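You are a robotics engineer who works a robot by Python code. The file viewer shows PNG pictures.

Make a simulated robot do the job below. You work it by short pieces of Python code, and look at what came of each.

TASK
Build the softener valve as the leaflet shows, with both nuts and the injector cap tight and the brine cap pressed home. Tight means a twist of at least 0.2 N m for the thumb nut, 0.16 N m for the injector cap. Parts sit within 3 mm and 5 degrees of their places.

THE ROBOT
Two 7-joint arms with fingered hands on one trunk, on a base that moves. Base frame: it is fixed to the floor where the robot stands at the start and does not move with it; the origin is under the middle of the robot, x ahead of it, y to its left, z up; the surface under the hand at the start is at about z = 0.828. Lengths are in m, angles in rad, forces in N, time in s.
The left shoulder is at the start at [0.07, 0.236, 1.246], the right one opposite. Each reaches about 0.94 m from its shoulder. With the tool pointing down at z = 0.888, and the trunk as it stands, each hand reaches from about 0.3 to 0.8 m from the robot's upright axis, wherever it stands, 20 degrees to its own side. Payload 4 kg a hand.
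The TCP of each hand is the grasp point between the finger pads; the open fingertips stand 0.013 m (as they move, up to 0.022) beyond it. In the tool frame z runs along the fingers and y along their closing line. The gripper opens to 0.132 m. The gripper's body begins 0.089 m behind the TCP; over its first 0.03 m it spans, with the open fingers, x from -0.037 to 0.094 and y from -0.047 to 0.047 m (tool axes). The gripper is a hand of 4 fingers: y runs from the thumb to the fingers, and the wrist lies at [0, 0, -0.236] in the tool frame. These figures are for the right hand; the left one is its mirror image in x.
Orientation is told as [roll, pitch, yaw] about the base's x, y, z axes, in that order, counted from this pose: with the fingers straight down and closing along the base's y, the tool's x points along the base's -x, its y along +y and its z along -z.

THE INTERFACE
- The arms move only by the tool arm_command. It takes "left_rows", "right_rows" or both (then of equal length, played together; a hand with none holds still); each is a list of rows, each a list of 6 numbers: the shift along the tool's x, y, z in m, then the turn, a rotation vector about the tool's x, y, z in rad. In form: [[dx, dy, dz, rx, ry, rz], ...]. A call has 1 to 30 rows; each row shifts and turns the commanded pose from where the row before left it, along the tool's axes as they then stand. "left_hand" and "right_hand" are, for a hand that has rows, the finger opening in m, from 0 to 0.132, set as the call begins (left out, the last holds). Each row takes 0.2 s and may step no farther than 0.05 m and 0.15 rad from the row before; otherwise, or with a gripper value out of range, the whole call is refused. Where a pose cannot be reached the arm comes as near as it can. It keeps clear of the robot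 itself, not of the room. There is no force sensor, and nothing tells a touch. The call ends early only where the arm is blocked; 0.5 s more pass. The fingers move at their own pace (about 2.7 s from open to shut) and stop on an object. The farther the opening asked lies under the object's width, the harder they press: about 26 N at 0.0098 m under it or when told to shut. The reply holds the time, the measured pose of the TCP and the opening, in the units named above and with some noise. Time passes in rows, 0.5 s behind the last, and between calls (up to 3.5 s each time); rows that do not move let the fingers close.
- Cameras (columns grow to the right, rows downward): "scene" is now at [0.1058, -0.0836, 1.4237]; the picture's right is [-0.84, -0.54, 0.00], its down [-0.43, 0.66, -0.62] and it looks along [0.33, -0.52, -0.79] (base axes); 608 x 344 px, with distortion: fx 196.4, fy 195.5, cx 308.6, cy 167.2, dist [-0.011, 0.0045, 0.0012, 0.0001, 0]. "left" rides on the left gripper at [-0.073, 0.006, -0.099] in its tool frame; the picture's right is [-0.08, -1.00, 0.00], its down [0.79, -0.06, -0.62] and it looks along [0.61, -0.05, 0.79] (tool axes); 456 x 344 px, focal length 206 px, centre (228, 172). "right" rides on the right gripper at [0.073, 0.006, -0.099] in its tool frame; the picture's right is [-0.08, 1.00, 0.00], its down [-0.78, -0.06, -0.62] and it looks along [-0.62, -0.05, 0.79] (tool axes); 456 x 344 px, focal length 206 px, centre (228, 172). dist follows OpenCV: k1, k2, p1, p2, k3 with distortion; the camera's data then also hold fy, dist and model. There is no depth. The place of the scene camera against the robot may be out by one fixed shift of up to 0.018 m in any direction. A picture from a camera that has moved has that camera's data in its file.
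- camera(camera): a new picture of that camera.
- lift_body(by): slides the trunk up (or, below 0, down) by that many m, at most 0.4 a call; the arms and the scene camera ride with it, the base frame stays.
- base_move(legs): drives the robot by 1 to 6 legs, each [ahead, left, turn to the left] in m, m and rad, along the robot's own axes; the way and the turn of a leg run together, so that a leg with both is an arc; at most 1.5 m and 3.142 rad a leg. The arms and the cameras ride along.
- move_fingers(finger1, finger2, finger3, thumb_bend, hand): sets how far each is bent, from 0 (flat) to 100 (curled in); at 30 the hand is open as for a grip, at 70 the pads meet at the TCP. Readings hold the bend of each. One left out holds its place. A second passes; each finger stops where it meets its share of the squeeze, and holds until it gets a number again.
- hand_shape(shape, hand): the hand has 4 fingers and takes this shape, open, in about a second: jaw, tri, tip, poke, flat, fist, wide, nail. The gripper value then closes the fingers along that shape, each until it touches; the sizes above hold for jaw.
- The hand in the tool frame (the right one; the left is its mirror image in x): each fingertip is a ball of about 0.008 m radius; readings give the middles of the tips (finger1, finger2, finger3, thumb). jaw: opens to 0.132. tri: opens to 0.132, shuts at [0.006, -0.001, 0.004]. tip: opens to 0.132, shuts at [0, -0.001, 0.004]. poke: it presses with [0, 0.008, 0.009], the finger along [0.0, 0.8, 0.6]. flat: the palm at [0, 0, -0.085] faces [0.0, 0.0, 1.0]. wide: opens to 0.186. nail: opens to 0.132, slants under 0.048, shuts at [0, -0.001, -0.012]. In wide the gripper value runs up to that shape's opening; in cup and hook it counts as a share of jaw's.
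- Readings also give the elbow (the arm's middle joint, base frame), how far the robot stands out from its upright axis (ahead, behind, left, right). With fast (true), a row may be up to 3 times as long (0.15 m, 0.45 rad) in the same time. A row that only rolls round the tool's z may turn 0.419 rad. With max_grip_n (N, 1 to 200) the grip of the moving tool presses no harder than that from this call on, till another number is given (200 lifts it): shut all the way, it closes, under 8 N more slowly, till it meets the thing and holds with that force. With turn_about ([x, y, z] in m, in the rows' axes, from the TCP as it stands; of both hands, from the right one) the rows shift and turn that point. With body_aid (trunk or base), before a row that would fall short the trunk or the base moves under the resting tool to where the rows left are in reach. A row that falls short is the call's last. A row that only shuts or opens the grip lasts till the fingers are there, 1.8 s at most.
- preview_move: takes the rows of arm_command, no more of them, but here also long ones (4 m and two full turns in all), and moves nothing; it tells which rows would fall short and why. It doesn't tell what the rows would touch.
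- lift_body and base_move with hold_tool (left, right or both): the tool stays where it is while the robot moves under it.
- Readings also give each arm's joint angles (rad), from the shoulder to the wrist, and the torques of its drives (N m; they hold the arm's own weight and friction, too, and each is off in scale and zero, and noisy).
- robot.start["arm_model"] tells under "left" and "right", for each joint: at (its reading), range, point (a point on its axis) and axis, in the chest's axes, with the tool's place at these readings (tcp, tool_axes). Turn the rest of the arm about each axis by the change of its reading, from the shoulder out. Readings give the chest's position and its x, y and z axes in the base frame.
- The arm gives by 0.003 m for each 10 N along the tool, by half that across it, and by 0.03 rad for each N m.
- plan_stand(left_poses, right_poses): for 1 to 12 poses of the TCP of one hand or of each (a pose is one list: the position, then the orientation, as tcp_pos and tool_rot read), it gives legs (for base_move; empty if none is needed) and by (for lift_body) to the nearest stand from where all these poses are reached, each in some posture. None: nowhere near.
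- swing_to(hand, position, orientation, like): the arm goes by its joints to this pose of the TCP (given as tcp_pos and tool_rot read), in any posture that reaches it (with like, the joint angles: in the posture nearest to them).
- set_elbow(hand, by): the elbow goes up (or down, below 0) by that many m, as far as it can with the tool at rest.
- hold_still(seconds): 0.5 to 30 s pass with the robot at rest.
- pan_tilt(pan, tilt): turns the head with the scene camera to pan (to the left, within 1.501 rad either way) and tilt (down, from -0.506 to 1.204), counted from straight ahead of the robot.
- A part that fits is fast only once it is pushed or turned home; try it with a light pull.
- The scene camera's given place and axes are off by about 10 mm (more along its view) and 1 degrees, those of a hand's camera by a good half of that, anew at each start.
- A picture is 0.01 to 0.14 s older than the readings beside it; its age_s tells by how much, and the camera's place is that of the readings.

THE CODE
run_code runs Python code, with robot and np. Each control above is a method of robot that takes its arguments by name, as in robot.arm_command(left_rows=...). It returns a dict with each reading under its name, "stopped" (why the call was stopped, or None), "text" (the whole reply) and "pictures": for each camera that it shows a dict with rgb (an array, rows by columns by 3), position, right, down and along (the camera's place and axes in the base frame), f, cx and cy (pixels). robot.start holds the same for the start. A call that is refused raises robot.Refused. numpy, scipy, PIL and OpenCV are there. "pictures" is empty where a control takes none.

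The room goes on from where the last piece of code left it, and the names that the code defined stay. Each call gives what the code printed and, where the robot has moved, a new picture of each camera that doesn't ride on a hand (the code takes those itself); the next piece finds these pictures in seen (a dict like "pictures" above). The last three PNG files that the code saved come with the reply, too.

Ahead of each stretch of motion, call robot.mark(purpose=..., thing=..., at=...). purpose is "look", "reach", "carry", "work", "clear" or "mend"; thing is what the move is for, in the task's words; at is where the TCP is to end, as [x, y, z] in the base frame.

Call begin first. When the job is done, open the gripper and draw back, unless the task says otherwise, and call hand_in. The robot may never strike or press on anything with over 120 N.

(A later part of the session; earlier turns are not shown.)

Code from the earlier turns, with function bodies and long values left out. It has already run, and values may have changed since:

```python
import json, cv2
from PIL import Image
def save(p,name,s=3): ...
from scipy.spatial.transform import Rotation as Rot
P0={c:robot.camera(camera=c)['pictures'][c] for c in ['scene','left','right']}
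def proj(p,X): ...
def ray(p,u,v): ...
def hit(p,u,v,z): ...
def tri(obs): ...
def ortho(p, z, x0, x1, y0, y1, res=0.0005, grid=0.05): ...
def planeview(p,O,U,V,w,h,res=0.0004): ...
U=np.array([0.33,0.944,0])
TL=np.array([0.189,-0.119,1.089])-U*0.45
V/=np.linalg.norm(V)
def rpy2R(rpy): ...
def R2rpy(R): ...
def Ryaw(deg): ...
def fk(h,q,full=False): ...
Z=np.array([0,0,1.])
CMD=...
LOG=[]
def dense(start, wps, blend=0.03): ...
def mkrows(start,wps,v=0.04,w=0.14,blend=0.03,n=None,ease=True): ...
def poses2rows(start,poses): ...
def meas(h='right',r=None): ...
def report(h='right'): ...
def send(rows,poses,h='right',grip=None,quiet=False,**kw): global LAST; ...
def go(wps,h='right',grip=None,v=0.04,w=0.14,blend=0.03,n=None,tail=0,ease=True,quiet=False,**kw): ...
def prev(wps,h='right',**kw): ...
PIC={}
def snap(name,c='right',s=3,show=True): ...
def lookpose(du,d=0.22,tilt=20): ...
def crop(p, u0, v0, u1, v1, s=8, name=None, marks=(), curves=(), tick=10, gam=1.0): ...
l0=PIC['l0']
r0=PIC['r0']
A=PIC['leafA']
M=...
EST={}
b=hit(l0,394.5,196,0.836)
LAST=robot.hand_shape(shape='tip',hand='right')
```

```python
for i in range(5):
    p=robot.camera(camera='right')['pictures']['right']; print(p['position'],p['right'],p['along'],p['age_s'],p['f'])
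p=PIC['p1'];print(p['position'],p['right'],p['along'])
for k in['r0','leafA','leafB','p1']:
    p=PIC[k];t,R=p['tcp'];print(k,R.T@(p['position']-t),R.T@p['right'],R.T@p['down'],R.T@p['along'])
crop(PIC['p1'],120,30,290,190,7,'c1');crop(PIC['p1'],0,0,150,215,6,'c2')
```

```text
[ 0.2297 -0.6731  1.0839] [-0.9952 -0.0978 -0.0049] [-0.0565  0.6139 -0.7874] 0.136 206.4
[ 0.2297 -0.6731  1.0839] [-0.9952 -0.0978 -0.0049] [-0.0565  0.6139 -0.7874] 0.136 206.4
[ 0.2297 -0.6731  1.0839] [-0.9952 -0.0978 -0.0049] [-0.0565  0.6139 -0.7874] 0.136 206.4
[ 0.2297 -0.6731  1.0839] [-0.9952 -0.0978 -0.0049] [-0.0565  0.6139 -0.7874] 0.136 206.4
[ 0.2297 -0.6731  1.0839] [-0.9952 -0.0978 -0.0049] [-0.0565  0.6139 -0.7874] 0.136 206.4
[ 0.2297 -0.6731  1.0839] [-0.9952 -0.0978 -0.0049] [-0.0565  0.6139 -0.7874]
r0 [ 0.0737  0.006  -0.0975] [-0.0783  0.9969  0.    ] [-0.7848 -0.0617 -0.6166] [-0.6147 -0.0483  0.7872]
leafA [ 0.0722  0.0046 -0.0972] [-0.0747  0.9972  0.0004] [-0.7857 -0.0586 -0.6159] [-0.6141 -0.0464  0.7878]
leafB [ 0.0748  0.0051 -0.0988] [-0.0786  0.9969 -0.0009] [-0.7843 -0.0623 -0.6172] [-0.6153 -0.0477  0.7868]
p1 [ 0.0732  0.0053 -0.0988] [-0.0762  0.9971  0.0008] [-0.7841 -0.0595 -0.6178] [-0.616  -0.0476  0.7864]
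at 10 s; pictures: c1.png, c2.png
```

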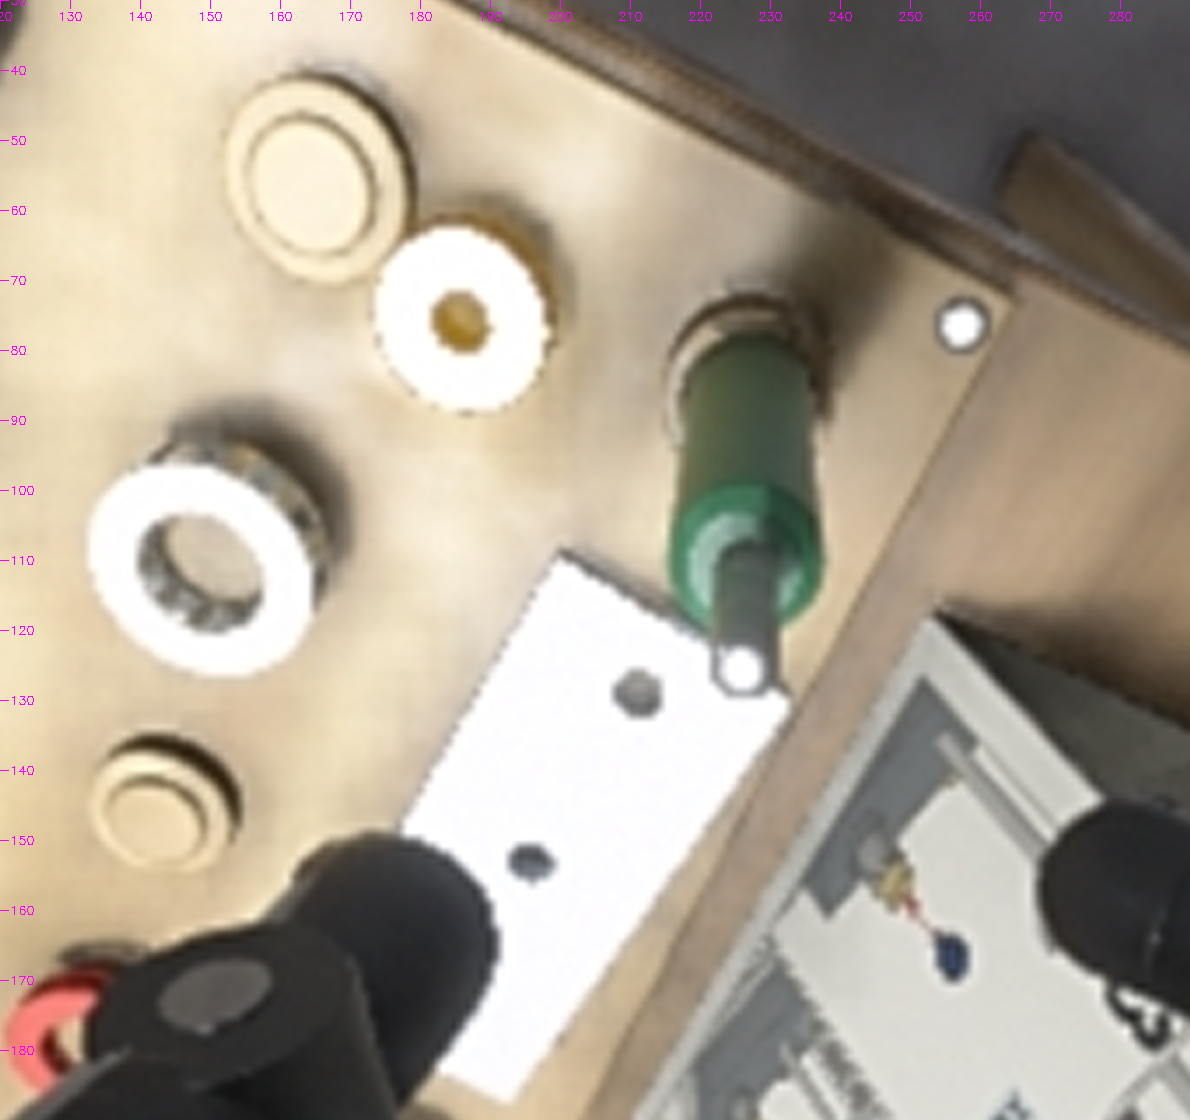

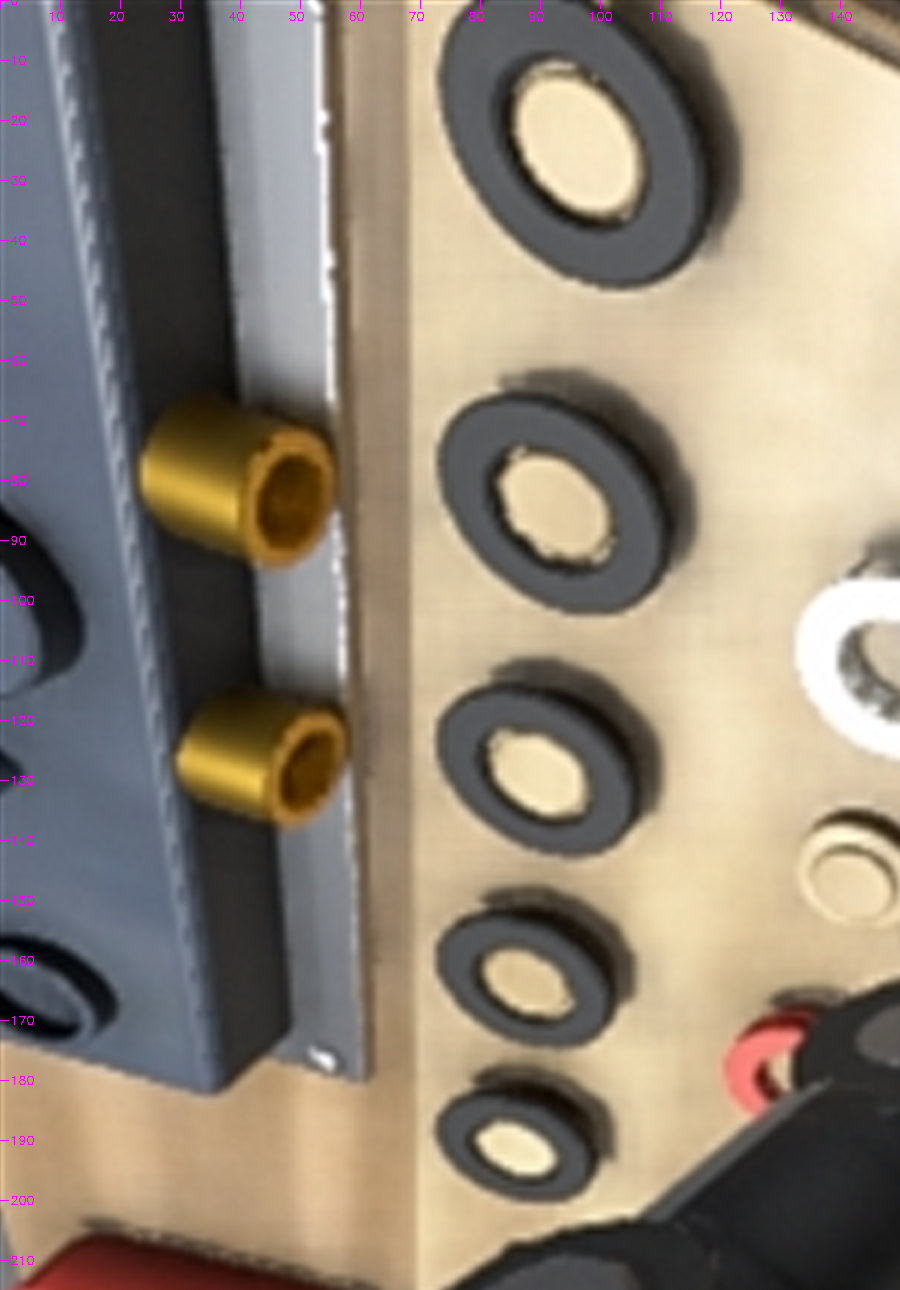

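```python
from scipy.optimize import least_squares
from scipy.ndimage import map_coordinates, gaussian_filter
a45=np.radians(4.49);tl=np.radians(38.07)
MR=np.stack([[-np.sin(a45),np.cos(a45),0],[-np.cos(tl)*np.cos(a45),-np.cos(tl)*np.sin(a45),-np.sin(tl)],[-np.sin(tl)*np.cos(a45),-np.sin(tl)*np.sin(a45),np.cos(tl)]],1)
Mt=np.array([0.0733,0.0057,-0.0987])
def camR(p):
    R=np.stack([p['right'],p['down'],p['along']],1);u,_,vt=np.linalg.svd(R);return u@vt
def toolpose(p):
    R=camR(p)@MR.T; return p['position']-R@Mt,R
CAL=np.zeros(7)
def cal(p,c=None):
    c=CAL if c is None else c
    R=camR(p);q=dict(p);q['position']=p['position']+R@c[:3];R=R@Rot.from_rotvec(c[3:6]).as_matrix()
    q['right'],q['down'],q['along']=R.T;q['cx']=p['cx']-0.5;q['cy']=p['cy']-0.5;q['f']=p['f']*(1+c[6]);return q
def basis(n):
    n=np.asarray(n,float);n=n/np.linalg.norm(n);a=np.cross([0,1.,0],n) if abs(n[1])<0.9 else np.cross([1.,0,0],n);a/=np.linalg.norm(a);return a,np.cross(n,a),n
def circ(C,r,n=Z,N=72,th=None):
    a,b,_=basis(n);th=np.linspace(0,2*np.pi,N,endpoint=False) if th is None else th
    return np.asarray(C)+r*(np.cos(th)[:,None]*a+np.sin(th)[:,None]*b)
def edges(p,uv,nv,search=2.5,sign=0,ch=None,minstr=4):
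    # subpixel edge along normals nv; sign +1: brighter outward
    img=p['rgb'].astype(float);s=np.arange(-search-0.6,search+0.61,0.1)
    pts=uv[:,None,:]+s[None,:,None]*nv[:,None,:]
    prof=np.stack([map_coordinates(img[...,k],[pts[...,1],pts[...,0]],order=3,mode='nearest') for k in range(3)],-1)
    g=(prof[:,10:]-prof[:,:-10]);sm=s[5:-5]
    if ch is not None: g=g@np.asarray(ch,float);g=g*sign if sign else np.abs(g)
    elif sign: g=g.mean(-1)*sign
    else: g=np.linalg.norm(g,axis=-1)/1.73
    k=g.argmax(1);st=g[np.arange(len(k)),k]
    e=uv+sm[k][:,None]*nv
    ok=(k>0)&(k<len(sm)-1)&(st>minstr)&(e[:,0]>1)&(e[:,0]<img.shape[1]-2)&(e[:,1]>1)&(e[:,1]<img.shape[0]-2)
    return e,ok,st
def cedges(p,C,r,n=Z,N=72,ang=None,**kw):
    # ang: (a0,a1) image-direction range of the outward normal in deg (0 = right, 90 = down)
    uv=proj(p,circ(C,r,n,N));t=np.roll(uv,-1,0)-np.roll(uv,1,0);nv=np.stack([t[:,1],-t[:,0]],1);nv/=np.linalg.norm(nv,axis=1)[:,None]
    if ((uv-uv.mean(0))*nv).sum()<0: nv=-nv
    e,ok,st=edges(p,uv,nv,**kw)
    if ang is not None:
        a=np.degrees(np.arctan2(nv[:,1],nv[:,0]));m=np.zeros(len(a),bool)
        for a0,a1 in (ang if isinstance(ang,list) else [ang]): m|=((a-a0)%360)<=((a1-a0)%360 or 360)
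        ok&=m
    return e[ok]
def rays(p,e):
    x=(e[:,0]-p['cx'])/p['f'];y=(e[:,1]-p['cy'])/p['f']
    return p['along']+x[:,None]*p['right']+y[:,None]*p['down']
def cres(p,e,C,r,n=Z):
    # residual in px of edge points against a 3D circle
    n=np.asarray(n,float)/np.linalg.norm(n)
    d=rays(p,e);X=p['position']+d*(((C-p['position'])@n)/(d@n))[:,None];v=X-C;rho=np.linalg.norm(v,axis=1)[:,None]
    Y=C+v/rho*r;T=np.cross(n,v/rho);a=proj(p,Y);t=proj(p,Y+1e-4*T)-a;t/=np.linalg.norm(t,axis=1)[:,None]
    dd=e-a;return np.abs(dd[:,0]*t[:,1]-dd[:,1]*t[:,0])*np.sign(rho[:,0]-r)
p1=PIC['p1']
OBS={'seal1':{'l0':(441.7,163.8),'r0':(154.6,69.6),'p1':(96,24.2)},
'seal2':{'l0':(425.5,156.2),'r0':(184.4,77.6),'p1':(92.3,84.2)},
'seal3':{'l0':(409.2,148.1),'r0':(212,85.4),'p1':(89.6,129)},
'seal4':{'l0':(391.8,139.4),'r0':(238.8,92.8),'p1':(87.6,163.4)},
'seal5':{'l0':(373.2,130.3),'r0':(264.6,99.8),'p1':(85.8,191.2)},
'plate1':{'l0':(388.3,107.2),'r0':(257,120),'p1':(53.5,176.2)},
'screw4':{'p1':(257.2,76.5),'leafA':(388.6,6)},
'nutA':{'l0':(408.4,187.2),'r0':(161.6,17),'p1':(186,75.7)},
'whiteA':{'l0':(405.8,176.6),'r0':(188.4,42.8),'p1':(148.6,111.3)},
'peg1':{'r0':(157.3,33),'p1':(164.3,56.3)},
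'peg2':{'r0':(219.3,51.2),'p1':(142.2,146.7)},
'plateH':{'r0':(215.8,4),'p1':(195.8,153.1)},
'plateC':{'r0':(239.3,34.8)},
'nutB':{'l0':(327.4,171.1),'r0':(300.4,29.8),'leafA':(80.6,4.6),'p1':(169,220.3)},
'screw1':{'l0':(308,82.6),'r0':(335.3,128.9)},
'screw2':{'l0':(262.5,153),'r0':(390,43),'leafB':(7.8,40.5)},
'screw3':{'l0':(453,158),'r0':(144.7,77.7)},
'rod':{'l0':(420,225),'p1':(226,125.5)},
'blacktop':{'l0':(323.6,143.9),'r0':(331.5,90.5)},
'orangetop':{'l0':(337.4,161),'r0':(298.7,58.9)},
'stem':{'l0':(334.9,112.8),'r0':(314.9,115.6)},
}
del OBS['plateC']
# leaflet matches by rectified template matching
Oleaf=TL-V*0.02
def leafmatch(ref,oth,pts,res=0.0005):
    a=cv2.cvtColor(planeview(PIC[ref],Oleaf,U,V,0.47,0.34,res),7);b=cv2.cvtColor(planeview(PIC[oth],Oleaf,U,V,0.47,0.34,res),7);out=[]
    for (x,y) in pts:
        h=22;S=36
        if min(x,y)<h+S or x>a.shape[1]-h-S or y>a.shape[0]-h-S: continue
        m=cv2.matchTemplate(b[y-h-S:y+h+S+1,x-h-S:x+h+S+1],a[y-h:y+h+1,x-h:x+h+1],cv2.TM_CCOEFF_NORMED)
        j,i=np.unravel_index(m.argmax(),m.shape)
        if m[j,i]<0.88 or min(i,j)==0 or max(i,j)==2*S: continue
        dx=0.5*(m[j,i-1]-m[j,i+1])/(m[j,i-1]-2*m[j,i]+m[j,i+1]);dy=0.5*(m[j-1,i]-m[j+1,i])/(m[j-1,i]-2*m[j,i]+m[j+1,i])
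        out.append(((x,y),tuple(proj(PIC[ref],Oleaf+U*x*res+V*y*res)),tuple(proj(PIC[oth],Oleaf+U*(x+i-S+dx)*res+V*(y+j-S+dy)*res))))
    return out
a=cv2.cvtColor(planeview(PIC['leafA'],Oleaf,U,V,0.47,0.34,0.0005),7)
mask=np.zeros_like(a);mask[110:640,90:440]=255
pts=[tuple(int(v) for v in q[0]) for q in cv2.goodFeaturesToTrack(a,60,0.02,30,mask=mask,blockSize=15)]
for oth in['leafB','p1']:
    o=leafmatch('leafA',oth,pts);print(oth,len(o))
    for key,ua,ub in o: OBS.setdefault('L%d_%d'%key,{'leafA':ua})[oth]=ub
def BA(OBS,c0=None,verbose=True):
    keys=list(OBS);X0=np.array([tri([(PIC[v],*uv) for v,uv in OBS[k].items()])[0] for k in keys])
    def f(x):
        cr=np.r_[x[:6],0];cl=np.r_[x[6:12],0];X=x[12:].reshape(-1,3);cams={}
        res=[]
        for k,Xk in zip(keys,X):
            for v,uv in OBS[k].items():
                if v not in cams: cams[v]=cal(PIC[v],cl if v=='l0' else cr)
                res.append((proj(cams[v],Xk)-uv)/0.3)
        return np.concatenate(res+[x[:3]/0.004,x[3:6]/0.008,x[6:9]/0.004,x[9:12]/0.008])
    s=least_squares(f,np.r_[np.zeros(12),X0.ravel()],loss='soft_l1',x_scale=0.001)
    cov=np.linalg.inv(s.jac.T@s.jac);print('cal',s.x[:12]*1e3,'\nsd',np.sqrt(np.diag(cov))[:12]*1e3,'rms',np.sqrt(np.mean(s.fun**2))*0.3)
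    i=0
    for k,Xk in zip(keys,s.x[12:].reshape(-1,3)):
        n=len(OBS[k]);e=s.fun[i:i+2*n]*0.3;i+=2*n
        if verbose and (k[0]!='L' or np.abs(e).max()>0.6): print(k,Xk,np.round(e,1))
    return s.x[:6],s.x[6:12],dict(zip(keys,s.x[12:].reshape(-1,3)))
cr,cl,XX=BA(OBS)
```

```text
leafB 41
p1 45
cal [  3.1321   3.0388   3.2143   9.2658 -16.8369  -0.4129   8.7853   1.7492   0.0344  15.1882  -7.1423   8.9284] 
sd [0.6926 1.2131 1.0168 1.0115 1.741  0.9319 2.2856 3.16   2.417  5.9775 3.4307 2.9641] rms 0.20720085964962756
seal1 [ 0.3548 -0.6492  0.8438] [-0.2  0.2  0.2  0.  -0.  -0.1]
seal2 [ 0.3756 -0.5922  0.8433] [ 0.1 -0.1 -0.2  0.2  0.2  0.1]
seal3 [ 0.3958 -0.5359  0.844 ] [ 0.   0.  -0.   0.2  0.1  0. ]
seal4 [ 0.4162 -0.4797  0.844 ] [-0.   0.1 -0.   0.2  0.1 -0. ]
seal5 [ 0.4366 -0.4232  0.8444] [ 0.   0.1  0.   0.4  0.1 -0. ]
plate1 [ 0.4884 -0.4389  0.8323] [0.1 0.  0.  0.4 0.2 0. ]
screw4 [ 0.19   -0.6137  0.8283] [ 1.5  0.4  0.  -0.3]
nutA [ 0.2709 -0.6109  0.8432] [-0.1 -0.  -0.1 -0.2 -0.2  0. ]
whiteA [ 0.3139 -0.5701  0.8519] [-0.4  0.  -0.6  0.1 -0.   0.1]
peg1 [ 0.2938 -0.6268  0.8385] [ 0.1 -0.2 -0.1 -0. ]
peg2 [ 0.3342 -0.5135  0.8403] [-0.1  0.2  0.1  0. ]
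plateH [ 0.2613 -0.5111  0.8413] [ 0.  -0.3 -0.3 -0.1]
nutB [ 0.311  -0.3601  0.8415] [-0.3 -0.1 -0.2 -0.9  0.  -0.1 -0.3  0.4]
screw1 [ 0.5275 -0.2448  0.8308] [ 0.  -0.   0.  -0.1]
screw2 [ 0.3504 -0.1786  0.8328] [ 0.   0.2  1.7  0.2  0.1 -0.2]
screw3 [ 0.3696 -0.6786  0.8342] [ 0.2 -0.1  0.1 -0.2]
rod [ 0.224  -0.6022  0.9399] [ 0.1 -0.1  0.   0. ]
blacktop [ 0.4149 -0.2978  0.8838] [ 0. -0.  0. -0.]
orangetop [ 0.3573 -0.3621  0.8606] [ 0.1 -0.1  0.  -0.1]
stem [ 0.4767 -0.311   0.8567] [ 0. -0.  0. -0.]
at 10 s; pictures: none, as the robot has not moved
```

```python
CAL=np.r_[cr,0];CALL=np.r_[cl,0]
def ball(p,C,r=0.008):
    d=C-p['position'];L=np.linalg.norm(d);n=d/L
    return proj(p,circ(C-n*r*r/L,r*np.sqrt(1-r*r/L/L),n,48))
def tips(p):
    t,R=toolpose(p);return t+np.array(p['read']['right_fingertips'])@R.T
for k in['leafA','leafB','p1']:
    t,R=toolpose(PIC[k]);print(k,t,np.degrees(R2rpy(R)))
p=PIC['p1'];q=cal(p)
cv_=[np.concatenate([ball(q,c) for c in tips(p)]),np.concatenate([ball(cal(p,np.zeros(7)),c) for c in tips(p)]),proj(q,circ([0.224,-0.6022,0.9135],0.009))]
crop(p,150,90,310,200,8,'c1',curves=cv_)
p=PIC['leafB'];q=cal(p)
cv_=[np.concatenate([ball(q,c) for c in tips(p)]),np.concatenate([ball(cal(p,np.zeros(7)),c) for c in tips(p)])]
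crop(p,70,80,420,220,4,'c2',curves=cv_,gam=0.6)
```

```text
leafA [ 0.2376 -0.4633  0.9946] [  0.0195 -20.0549 160.9353]
leafB [ 0.2671 -0.3835  0.9966] [  0.226  -20.1577 160.7005]
p1 [ 0.2229 -0.5999  0.9852] [ -0.2761   0.032  100.1008]
at 10 s; pictures: c1.png, c2.png
```

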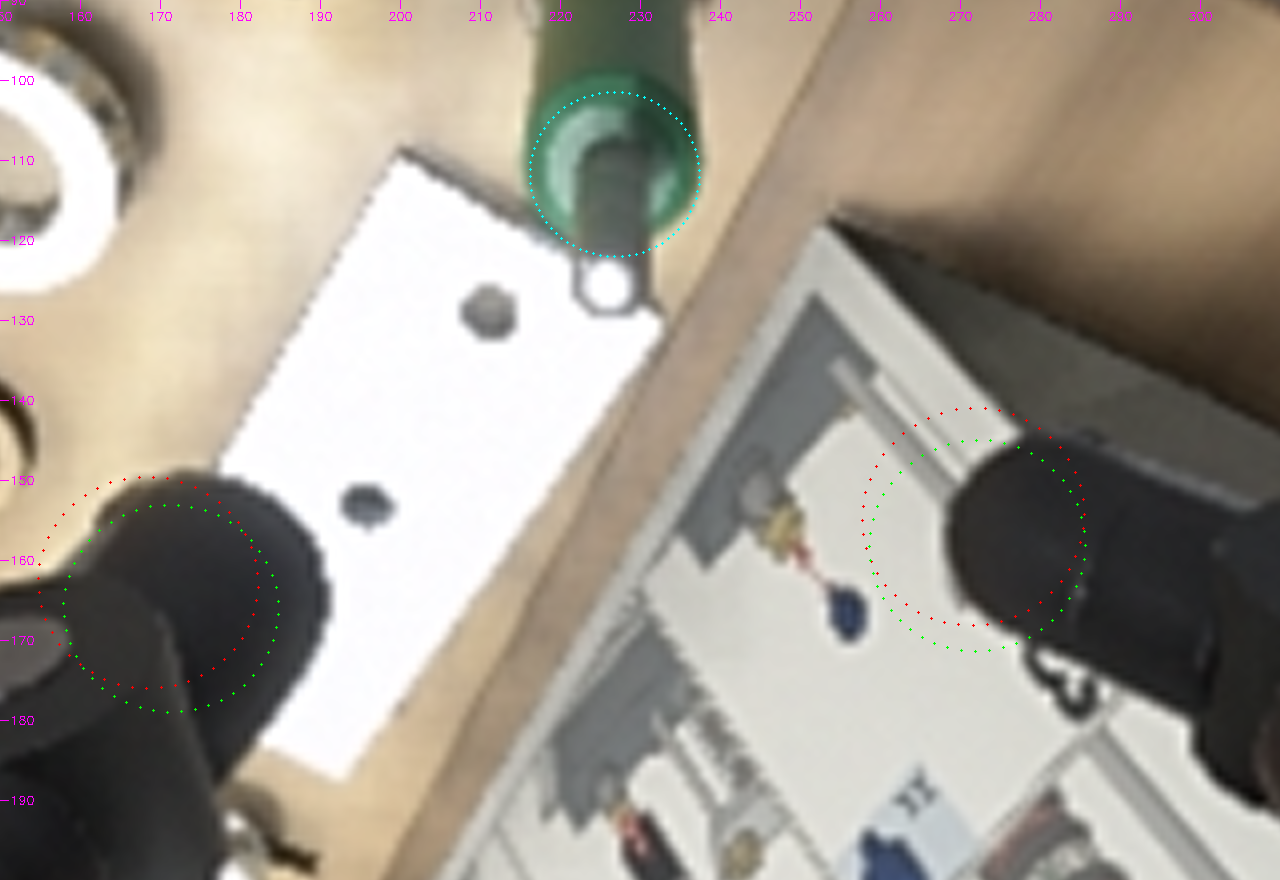

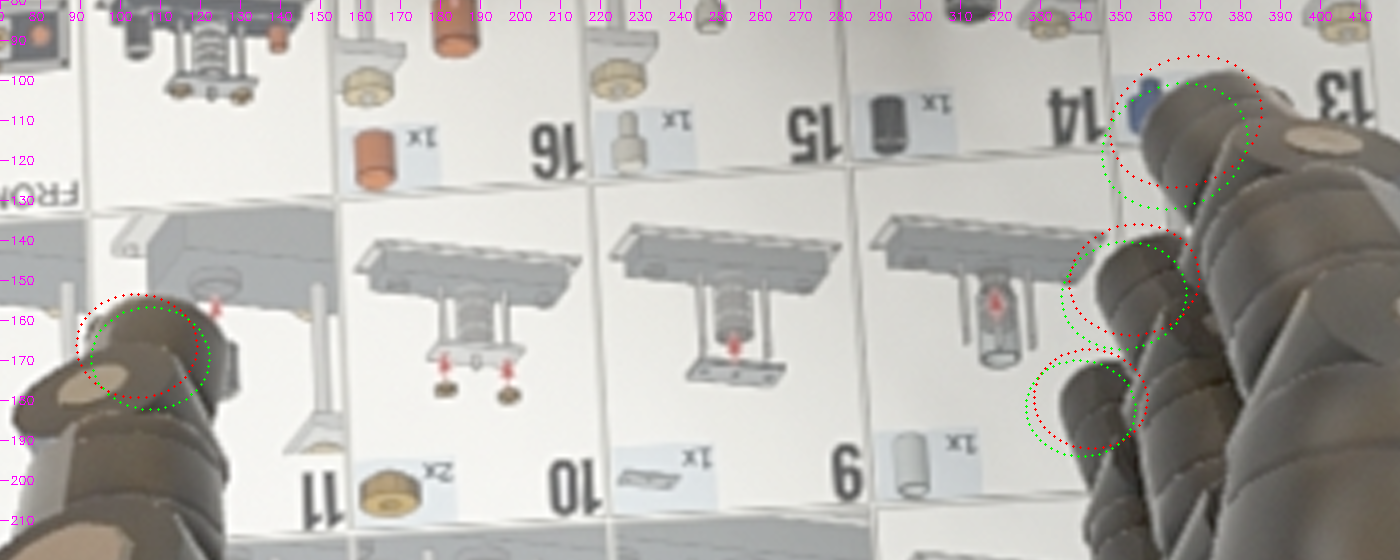

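```python
FT=[('p1',1,(281.2,156.8)),('p1',3,(176,164)),('leafB',3,(110,168)),('leafB',0,(373,113.5)),('leafB',1,(359.5,152)),('leafB',2,(348.5,181))]
def shift(q,d):
    q=dict(q);q['position']=q['position']+d[:3];R=Rot.from_rotvec(d[3:6]).as_matrix()
    for k in('right','down','along'): q[k]=R@q[k]
    return q
def BA2(OBS,sp=0.0008,sr=0.0015,verbose=True,sf=1e-5):
    keys=list(OBS);views=sorted({v for k in keys for v in OBS[k]}-{'l0'})
    X0=np.array([tri([(PIC[v],*uv) for v,uv in OBS[k].items()])[0] for k in keys]);nv=len(views)
    ft=[(v,tips(PIC[v])[i],uv) for v,i,uv in FT]
    def f(x):
        cr=x[:7];cl=np.r_[x[7:13],0];D=x[13:13+6*nv].reshape(-1,6);X=x[13+6*nv:].reshape(-1,3)
        c0={v:cal(PIC[v],cr) for v in views};cams={v:shift(c0[v],d) for v,d in zip(views,D)};cams['l0']=cal(PIC['l0'],cl)
        res=[(proj(cams[v],Xk)-uv)/0.3 for k,Xk in zip(keys,X) for v,uv in OBS[k].items()]
        res+=[(proj(c0[v],T)-uv)/1.0 for v,T,uv in ft]
        return np.concatenate(res+[x[:3]/0.004,x[3:6]/0.008,x[6:7]/sf,x[7:10]/0.004,x[10:13]/0.008,(D/np.r_[[sp]*3,[sr]*3]).ravel()])
    s=least_squares(f,np.r_[np.zeros(13+6*nv),X0.ravel()],loss='soft_l1',x_scale=0.001)
    cov=np.linalg.inv(s.jac.T@s.jac);print('cal',s.x[:13]*1e3,'\nsd',np.sqrt(np.diag(cov))[:13]*1e3,'cost',s.cost)
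    for v,d in zip(views,s.x[13:13+6*nv].reshape(-1,6)): print(v,np.round(d*1e3,1))
    i=0;XX=dict(zip(keys,s.x[13+6*nv:].reshape(-1,3)))
    for k in keys:
        n=len(OBS[k]);e=s.fun[i:i+2*n]*0.3;i+=2*n
        if verbose and (k[0]!='L' or np.abs(e).max()>0.6): print(k,XX[k],np.round(e,1))
    print('tips',np.round(s.fun[i:i+2*len(ft)],1))
    return s.x[:7],np.r_[s.x[7:13],0],XX
cr,cl,XX=BA2(OBS)
_=BA2(OBS,sp=0.003,sr=0.005,verbose=False)
_=BA2(OBS,sf=0.02,verbose=False)
for h,c,R,r in LOG: print(r['robot x, y, heading'],r['chest position'],r['chest axes'])
```

```text
cal [-3.9564  1.6118  3.4286  6.3584  3.7431  0.7712  0.     -0.2709 -2.6126 -0.6314  6.4429 -2.2109 -1.4466] 
sd [0.5897 0.3772 0.495  2.0811 3.1135 2.2725 0.01   2.7197 3.2666 2.4773 5.9688 3.3178 3.9819] cost 21.026710829394382
leafA [ 1.4 -1.1  1.  -0.6  0.6 -0.2]
leafB [-0.8  0.  -0.6  0.2 -0.9 -0.1]
p1 [-0.3  0.4 -0.2  0.3  0.2 -0.8]
r0 [0.  0.3 0.1 0.3 0.  2.2]
seal1 [ 0.3578 -0.6473  0.8393] [-0.2  0.4  0.2  0.1 -0.  -0.1]
seal2 [ 0.3782 -0.5899  0.8384] [ 0.1 -0.  -0.1  0.3  0.2  0. ]
seal3 [ 0.3979 -0.5331  0.8389] [ 0.1  0.1  0.1  0.1  0.1 -0.1]
seal4 [ 0.4179 -0.4762  0.8384] [-0.   0.1  0.   0.1  0.  -0. ]
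seal5 [ 0.4379 -0.4189  0.8385] [ 0.   0.  -0.   0.2  0.1  0. ]
plate1 [ 0.4902 -0.4341  0.8255] [-0.  -0.1 -0.2 -0.1 -0.   0.1]
screw4 [ 0.1935 -0.614   0.8286] [ 0.2  0.1  0.  -0.1]
nutA [ 0.2731 -0.6097  0.8397] [-0.   0.   0.  -0.1 -0.1 -0. ]
whiteA [ 0.316  -0.5683  0.8481] [-0.2  0.1 -0.2  0.4  0.1  0. ]
peg1 [ 0.2963 -0.6254  0.835 ] [ 0.1 -0.2 -0.1 -0. ]
peg2 [ 0.3353 -0.5115  0.8369] [-0.1  0.2  0.1  0. ]
plateH [ 0.2621 -0.5102  0.8395] [ 0.  -0.2 -0.2 -0. ]
nutB [ 0.3113 -0.3563  0.8377] [-0.1 -0.3  0.  -0.1  0.2 -0.1 -0.6  0.5]
screw1 [ 0.5283 -0.2362  0.8281] [ 0. -0.  0. -0.]
screw2 [ 0.3472 -0.1728  0.827 ] [-0.   0.2 -0.  -0.2 -0.1 -0.1]
screw3 [ 0.3732 -0.6766  0.8292] [ 0.1 -0.   0.1 -0.1]
rod [ 0.2276 -0.6012  0.9372] [ 0.2 -0.4  0.1  0.1]
blacktop [ 0.4149 -0.2921  0.8795] [-0.1  0.  -0.   0. ]
orangetop [ 0.357  -0.3582  0.8558] [ 0.1 -0.1  0.  -0. ]
stem [ 0.4777 -0.3043  0.8525] [ 0.1 -0.   0.  -0.1]
tips [-2.2 -0.4 -0.2  0.6  0.2  0.2  0.5 -0.2 -0.  -0.1 -0.8 -0. ]
cal [-4.0055  1.5855  3.3918  5.9627  3.4036 -0.0389  0.     -0.5665 -2.2079 -0.1341  5.9239 -1.7765 -2.0092] 
sd [0.7332 0.5712 0.5451 4.0767 4.3192 2.9522 0.01   3.2803 3.4072 2.9783 6.2303 3.7991 4.6982] cost 15.879214676338087
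leafA [ 0.9 -1.4  1.3 -1.1  0.7 -0.3]
leafB [-1.7 -0.8 -0.1  0.1 -2.  -0.4]
p1 [-0.2  1.  -0.3  0.5  1.7 -1.3]
r0 [-0.1  0.8 -0.2  0.7  0.5  3.2]
tips [-2.  -0.4 -0.1  0.5  0.4  0.1  0.7 -0.1  0.2 -0.1 -0.7  0. ]
cal [-3.9321  1.5962  3.0659  6.386   3.4691  1.1398  2.4724 -0.1656 -2.747  -0.4119  6.7546 -2.3766 -1.2921] 
sd [0.5865 0.3799 0.7756 2.0899 3.117  2.3516 4.0901 2.7284 3.3158 2.4899 6.0507 3.3132 3.9655] cost 20.84420126606579
leafA [ 1.6 -1.1  1.  -0.6  0.6 -0.2]
leafB [-0.6 -0.  -0.6  0.1 -0.9 -0.1]
p1 [-0.2  0.4 -0.2  0.4  0.1 -0.8]
r0 [-0.1  0.4  0.1  0.4  0.2  2.7]
tips [-2.2 -0.4 -0.2  0.6  0.3  0.3  0.4 -0.2 -0.  -0.2 -0.8 -0. ]
[0.0028, 0.0003, 0.001] [0.0035, -0.0016, 1.2459] [[1.0, 0.0, -0.0027], [0.0, 1.0, 0.0022], [0.0027, -0.0022, 1.0]]
[0.0028, 0.0003, 0.001] [0.0037, -0.0015, 1.2459] [[1.0, -0.0001, -0.0028], [0.0001, 1.0, 0.0021], [0.0028, -0.0021, 1.0]]
[0.0028, 0.0003, 0.001] [0.0029, -0.0041, 1.2456] [[1.0, 0.0, -0.0021], [0.0, 1.0, 0.0024], [0.0021, -0.0024, 1.0]]
at 10 s; pictures: none, as the robot has not moved
```

```python
CAL=cr.copy();CALL=cl.copy()
CMD['right'][0]=CMD['right'][0]+[-0.0018,0.0006,-0.0003]
q=cal(PIC['p1'])
for uv,z in[((227,84.5),0.836),((226.6,111),0.911),((226,125.5),0.9375)]: print(hit(q,*uv,z))
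pist=np.array([0.2276,-0.6014,0.905])
go([(pist+[0,0,0.035],Ryaw(100)),(pist,Ryaw(100))],grip=0.036,v=0.025)
p=snap('p2',show=False);print(toolpose(p)[0],LAST['right_fingertips'])
q=cal(p)
crop(p,140,50,320,230,6,'c1',curves=[np.concatenate([ball(q,c) for c in tips(p)]),proj(q,circ([0.2276,-0.6014,0.9095],0.009)),proj(q,circ([0.2276,-0.6014,0.9372],0.003)),proj(q,circ([0.2276,-0.6014,0.836],0.012))])
save(p,'p2.png')
```

```text
[ 0.2277 -0.6043  0.836 ]
[ 0.2277 -0.6026  0.911 ]
[ 0.2279 -0.6017  0.9375]
t 11.4 stop None tcp [ 0.2268 -0.5997  0.9064] rpy [ -0.2   0.1 100. ] err mm [-0.8  1.7  1.4] rot err [-0.07 -0.25  0.04] w 0.0347
   q [0.449, 2.154, -1.126, 2.072, -0.813, 0.195, -1.609] tau [2.14, 15.78, 6.46, -1.86, 0.03, -0.07, -0.1] elbow [0.0057, -0.5409, 1.405] bend [0.0, 59.0, 0.0, 59.0]
[ 0.2284 -0.598   0.9055] [[0.0233, 0.1033, -0.0128], [0.0004, 0.0262, 0.0063], [-0.0223, 0.1029, -0.013], [0.0, -0.0282, 0.0039]]
at 11 s; pictures: scene, c1.png, p2.png
```

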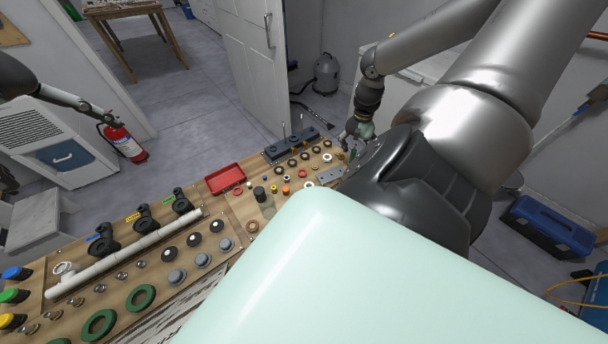

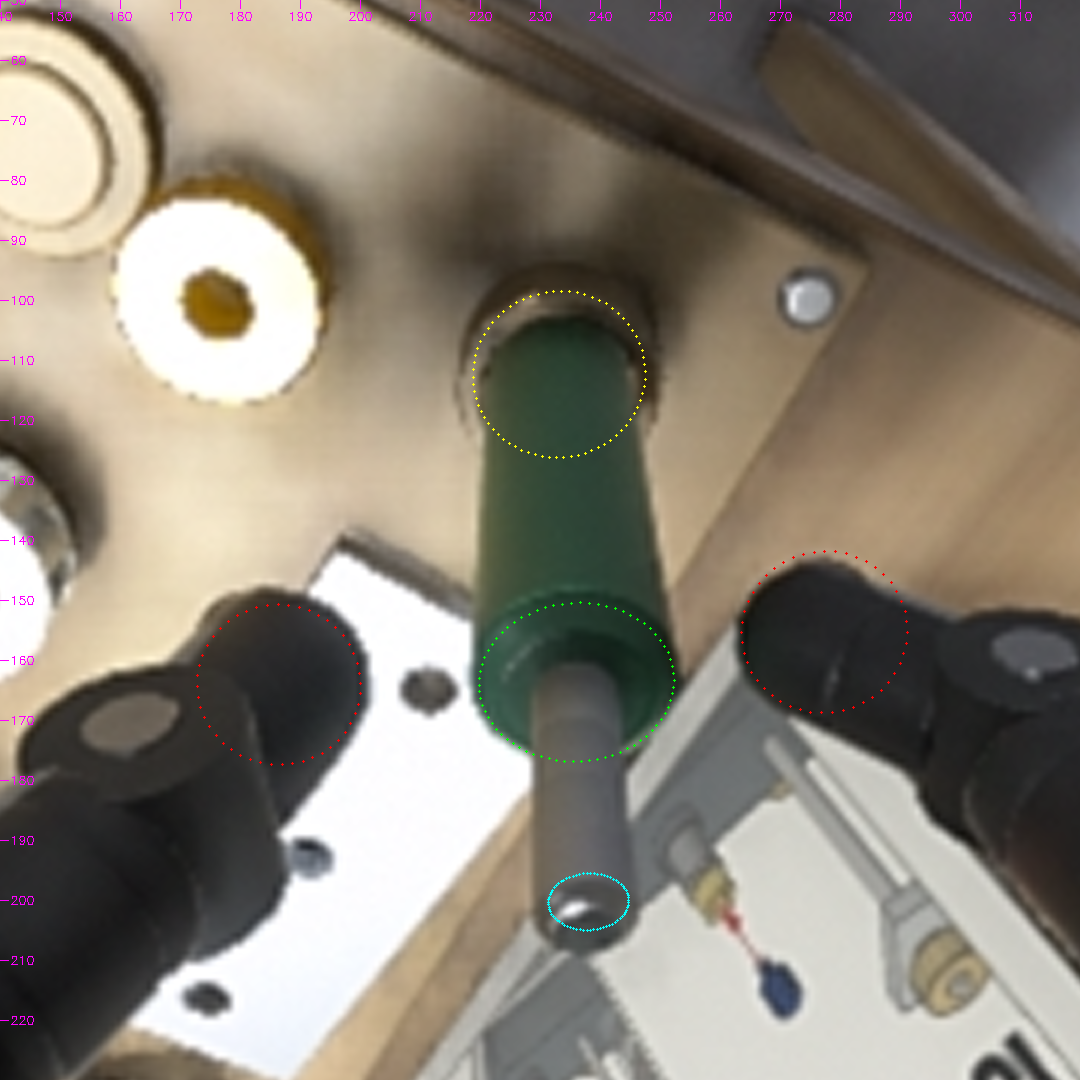

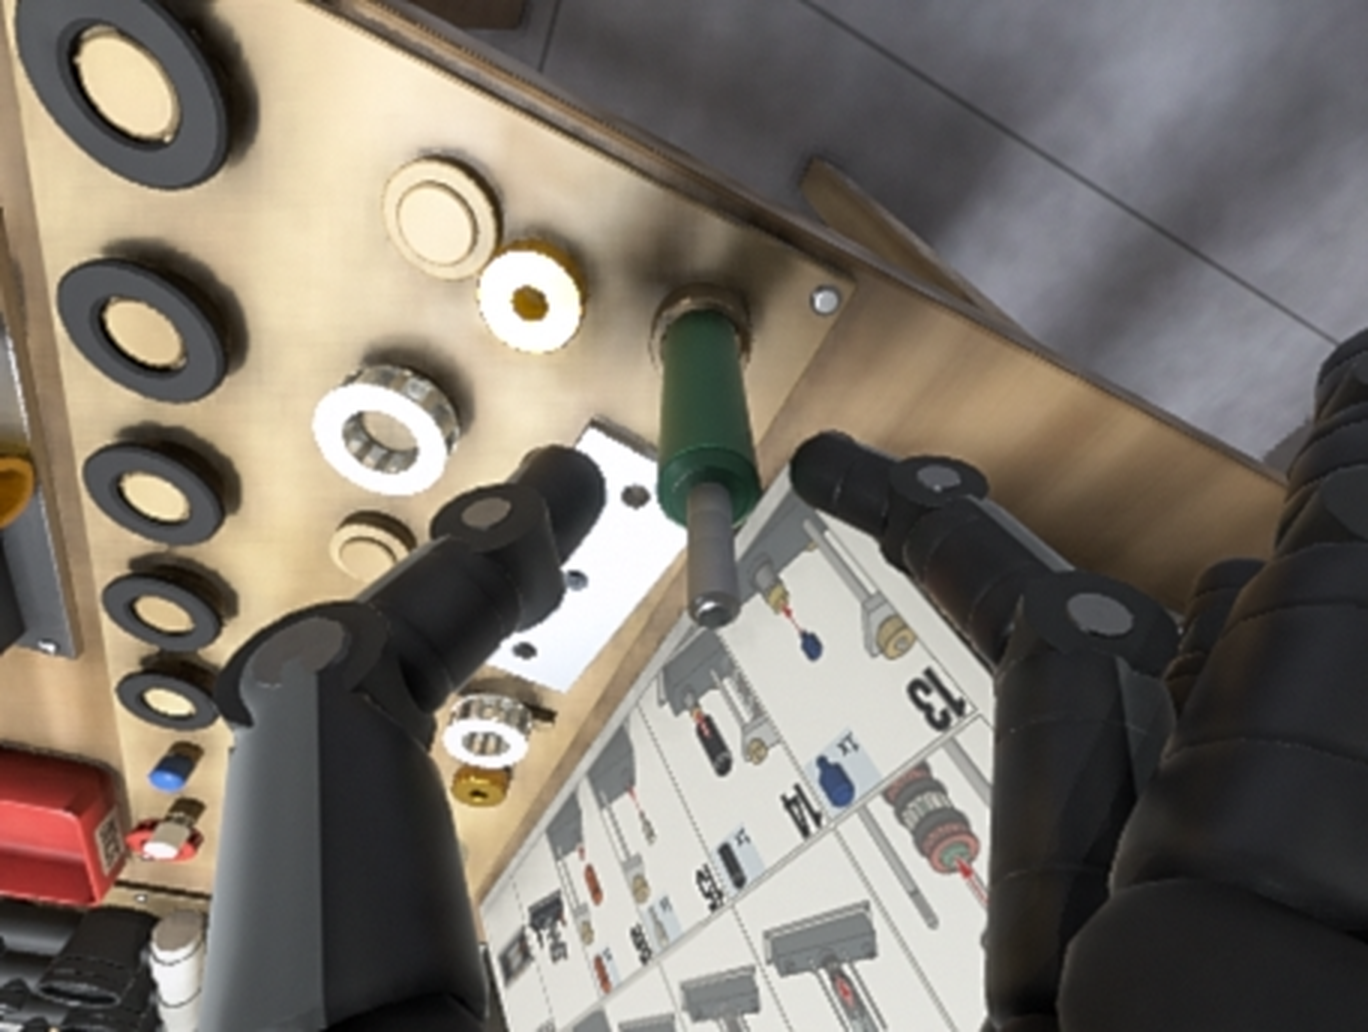

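```python
p=PIC['p2'];t,R=toolpose(p);print(R.T@(np.array([0.2276,-0.6018,0.90])-t))
go([(CMD['right'][0]+[-0.0003,-0.0028,0],Ryaw(100))],grip=0.0,max_grip_n=10,tail=3)
p=snap('p3',show=False);print(toolpose(p)[0],LAST['right_fingertips'])
q=cal(p)
crop(p,140,50,320,230,6,'c1',curves=[np.concatenate([ball(q,c) for c in tips(p)]),proj(q,circ([0.2276,-0.6014,0.9095],0.0095)),proj(q,circ([0.2276,-0.6014,0.9372],0.003)),proj(q,circ([0.2276,-0.6014,0.836],0.012))])
crop(PIC['p2'],10,245,70,305,12,'c2')
```

```text
[0.0036 0.0015 0.0055]
t 12.6 stop None tcp [ 0.2255 -0.603   0.904 ] rpy [ -0.2   0.1 100. ] err mm [-1.8  1.2 -1. ] rot err [-0.07 -0.25  0.04] w 0.0141
   q [0.447, 2.152, -1.131, 2.063, -0.81, 0.199, -1.616] tau [1.15, 15.85, 6.32, -2.65, 0.01, -0.05, -0.14] elbow [0.0092, -0.5385, 1.4008] bend [2.0, 66.0, 2.0, 66.0]
[ 0.2276 -0.6001  0.9041] [[0.0231, 0.1012, -0.0107], [-0.0001, 0.015, 0.0049], [-0.0229, 0.1019, -0.0112], [0.0002, -0.0181, 0.0039]]
at 13 s; pictures: scene, c1.png, c2.png
```

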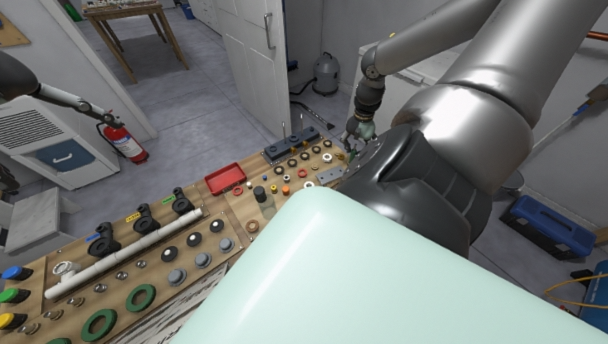

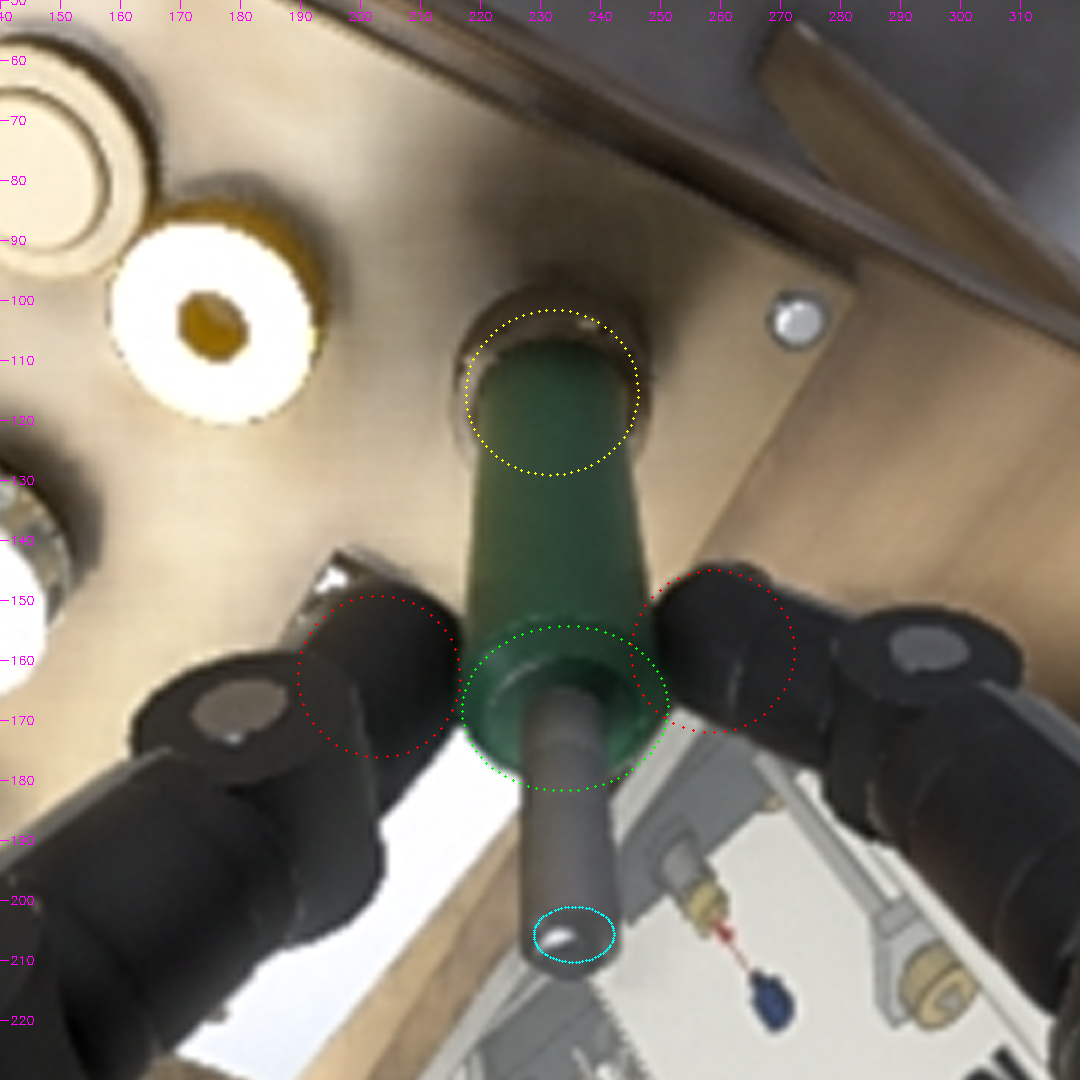

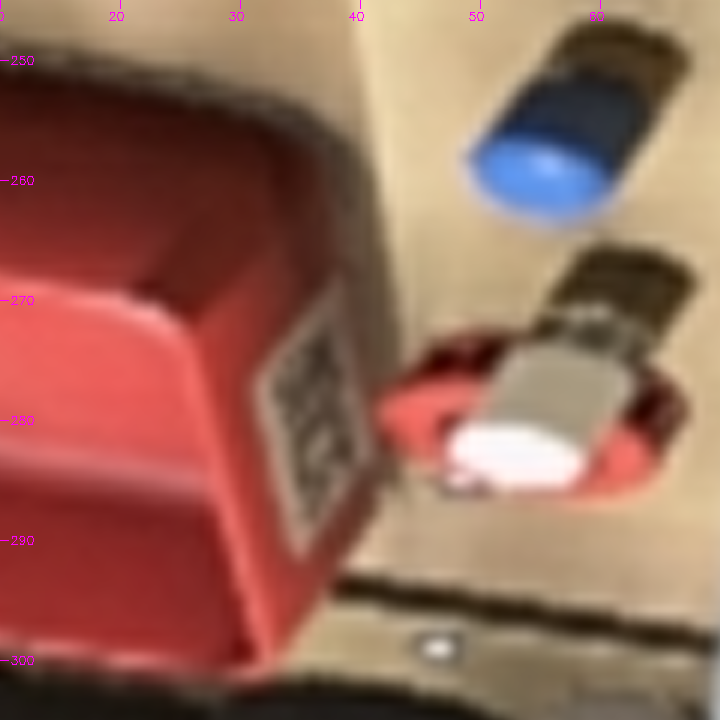

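```python
q=cal(PIC['r0'])
bore=hit(q,198.6,126.8,0.864);print(bore,hit(q,180.7,121,0.858),hit(q,216.2,129.6,0.858))
c=CMD['right'][0].copy()
robot.mark(purpose='carry',thing='piston',at=[float(bore[0]),float(bore[1]),0.932])
go([(c+[0,0,0.045],Ryaw(100)),(np.array([0.38,-0.575,0.995]),Ryaw(100)),(np.array([bore[0],bore[1],0.985]),Ryaw(100))],blend=0.03)
p=snap('p4');print(toolpose(p)[0])
```

```text
[ 0.4794 -0.5739  0.864 ] [ 0.4646 -0.6137  0.858 ] [ 0.4926 -0.5347  0.858 ]
t 14.9 stop None tcp [ 0.4791 -0.5752  0.9869] rpy [ -0.1   0.1 100. ] err mm [-0.3 -1.3  1.9] rot err [-0.09 -0.13  0.04] w 0.015
   q [-0.555, 2.161, 0.129, 1.538, -1.07, 0.504, -1.44] tau [13.8, 13.28, 7.08, -4.43, 0.0, 0.01, -0.04] elbow [0.2029, -0.5235, 1.3943] bend [25.0, 66.0, 25.0, 65.0]
[ 0.48   -0.5744  0.9863]
at 15 s; pictures: scene, p4.png
```

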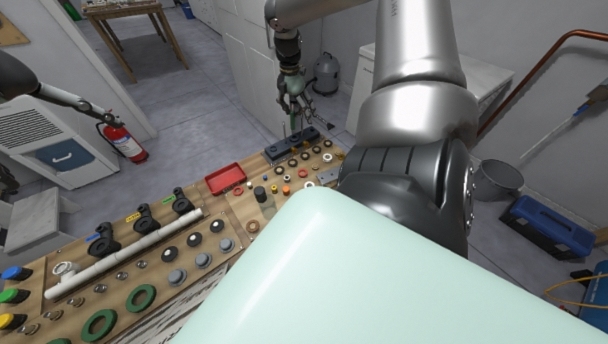

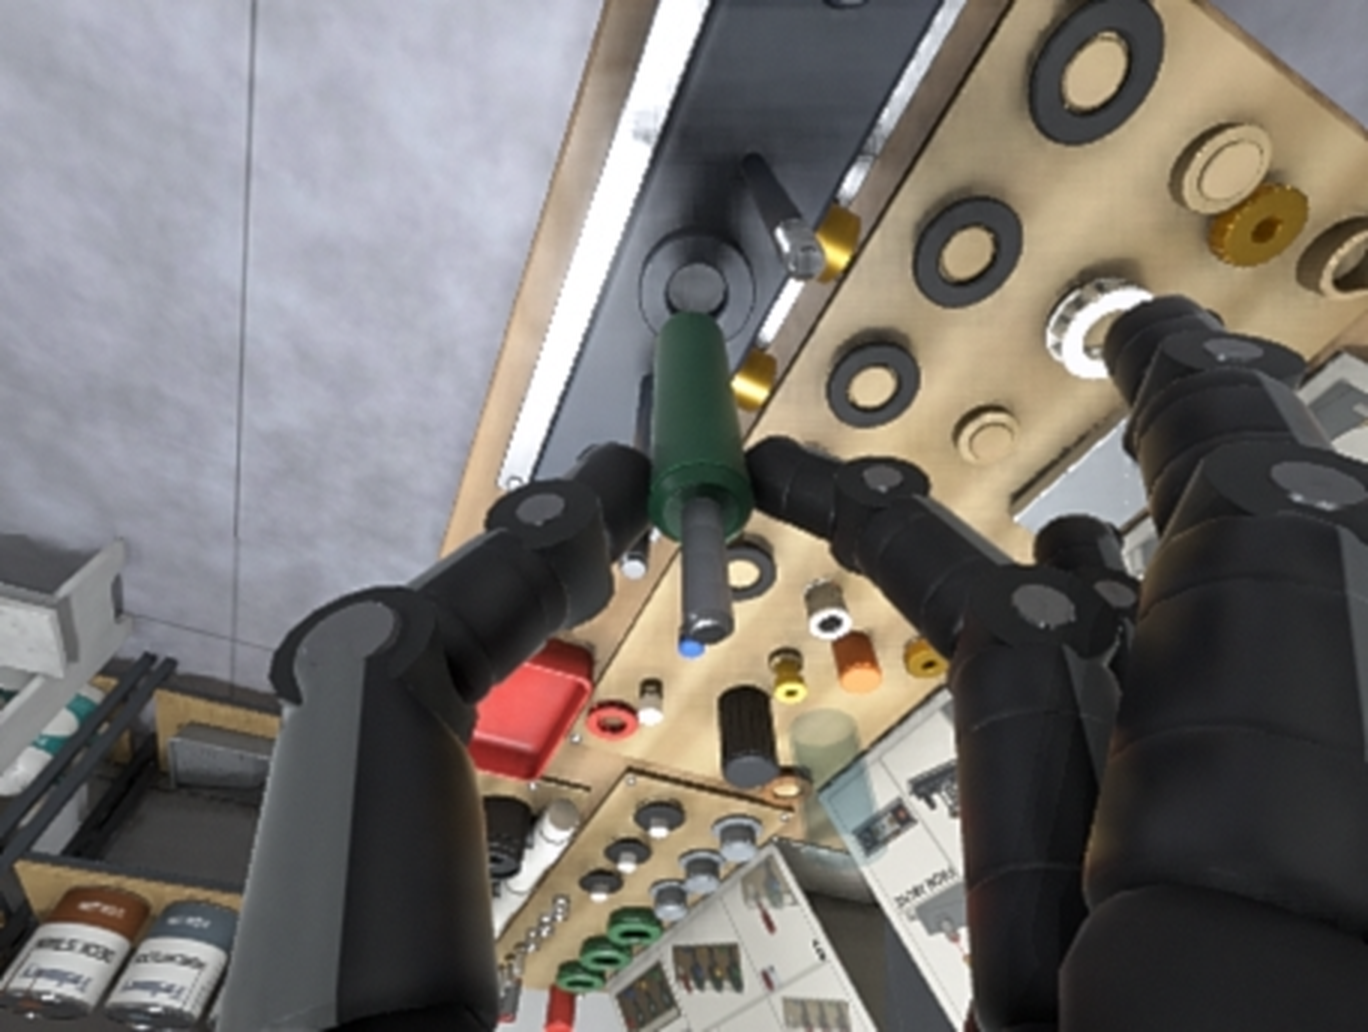

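```python
p=PIC['p4'];q=cal(p)
crop(p,195,40,295,140,11,'c1',gam=0.7)
crop(p,195,95,275,225,9,'c2',gam=0.7)
crop(p,290,0,456,175,6,'c3')
```

```text
at 15 s; pictures: c1.png, c2.png, c3.png
```

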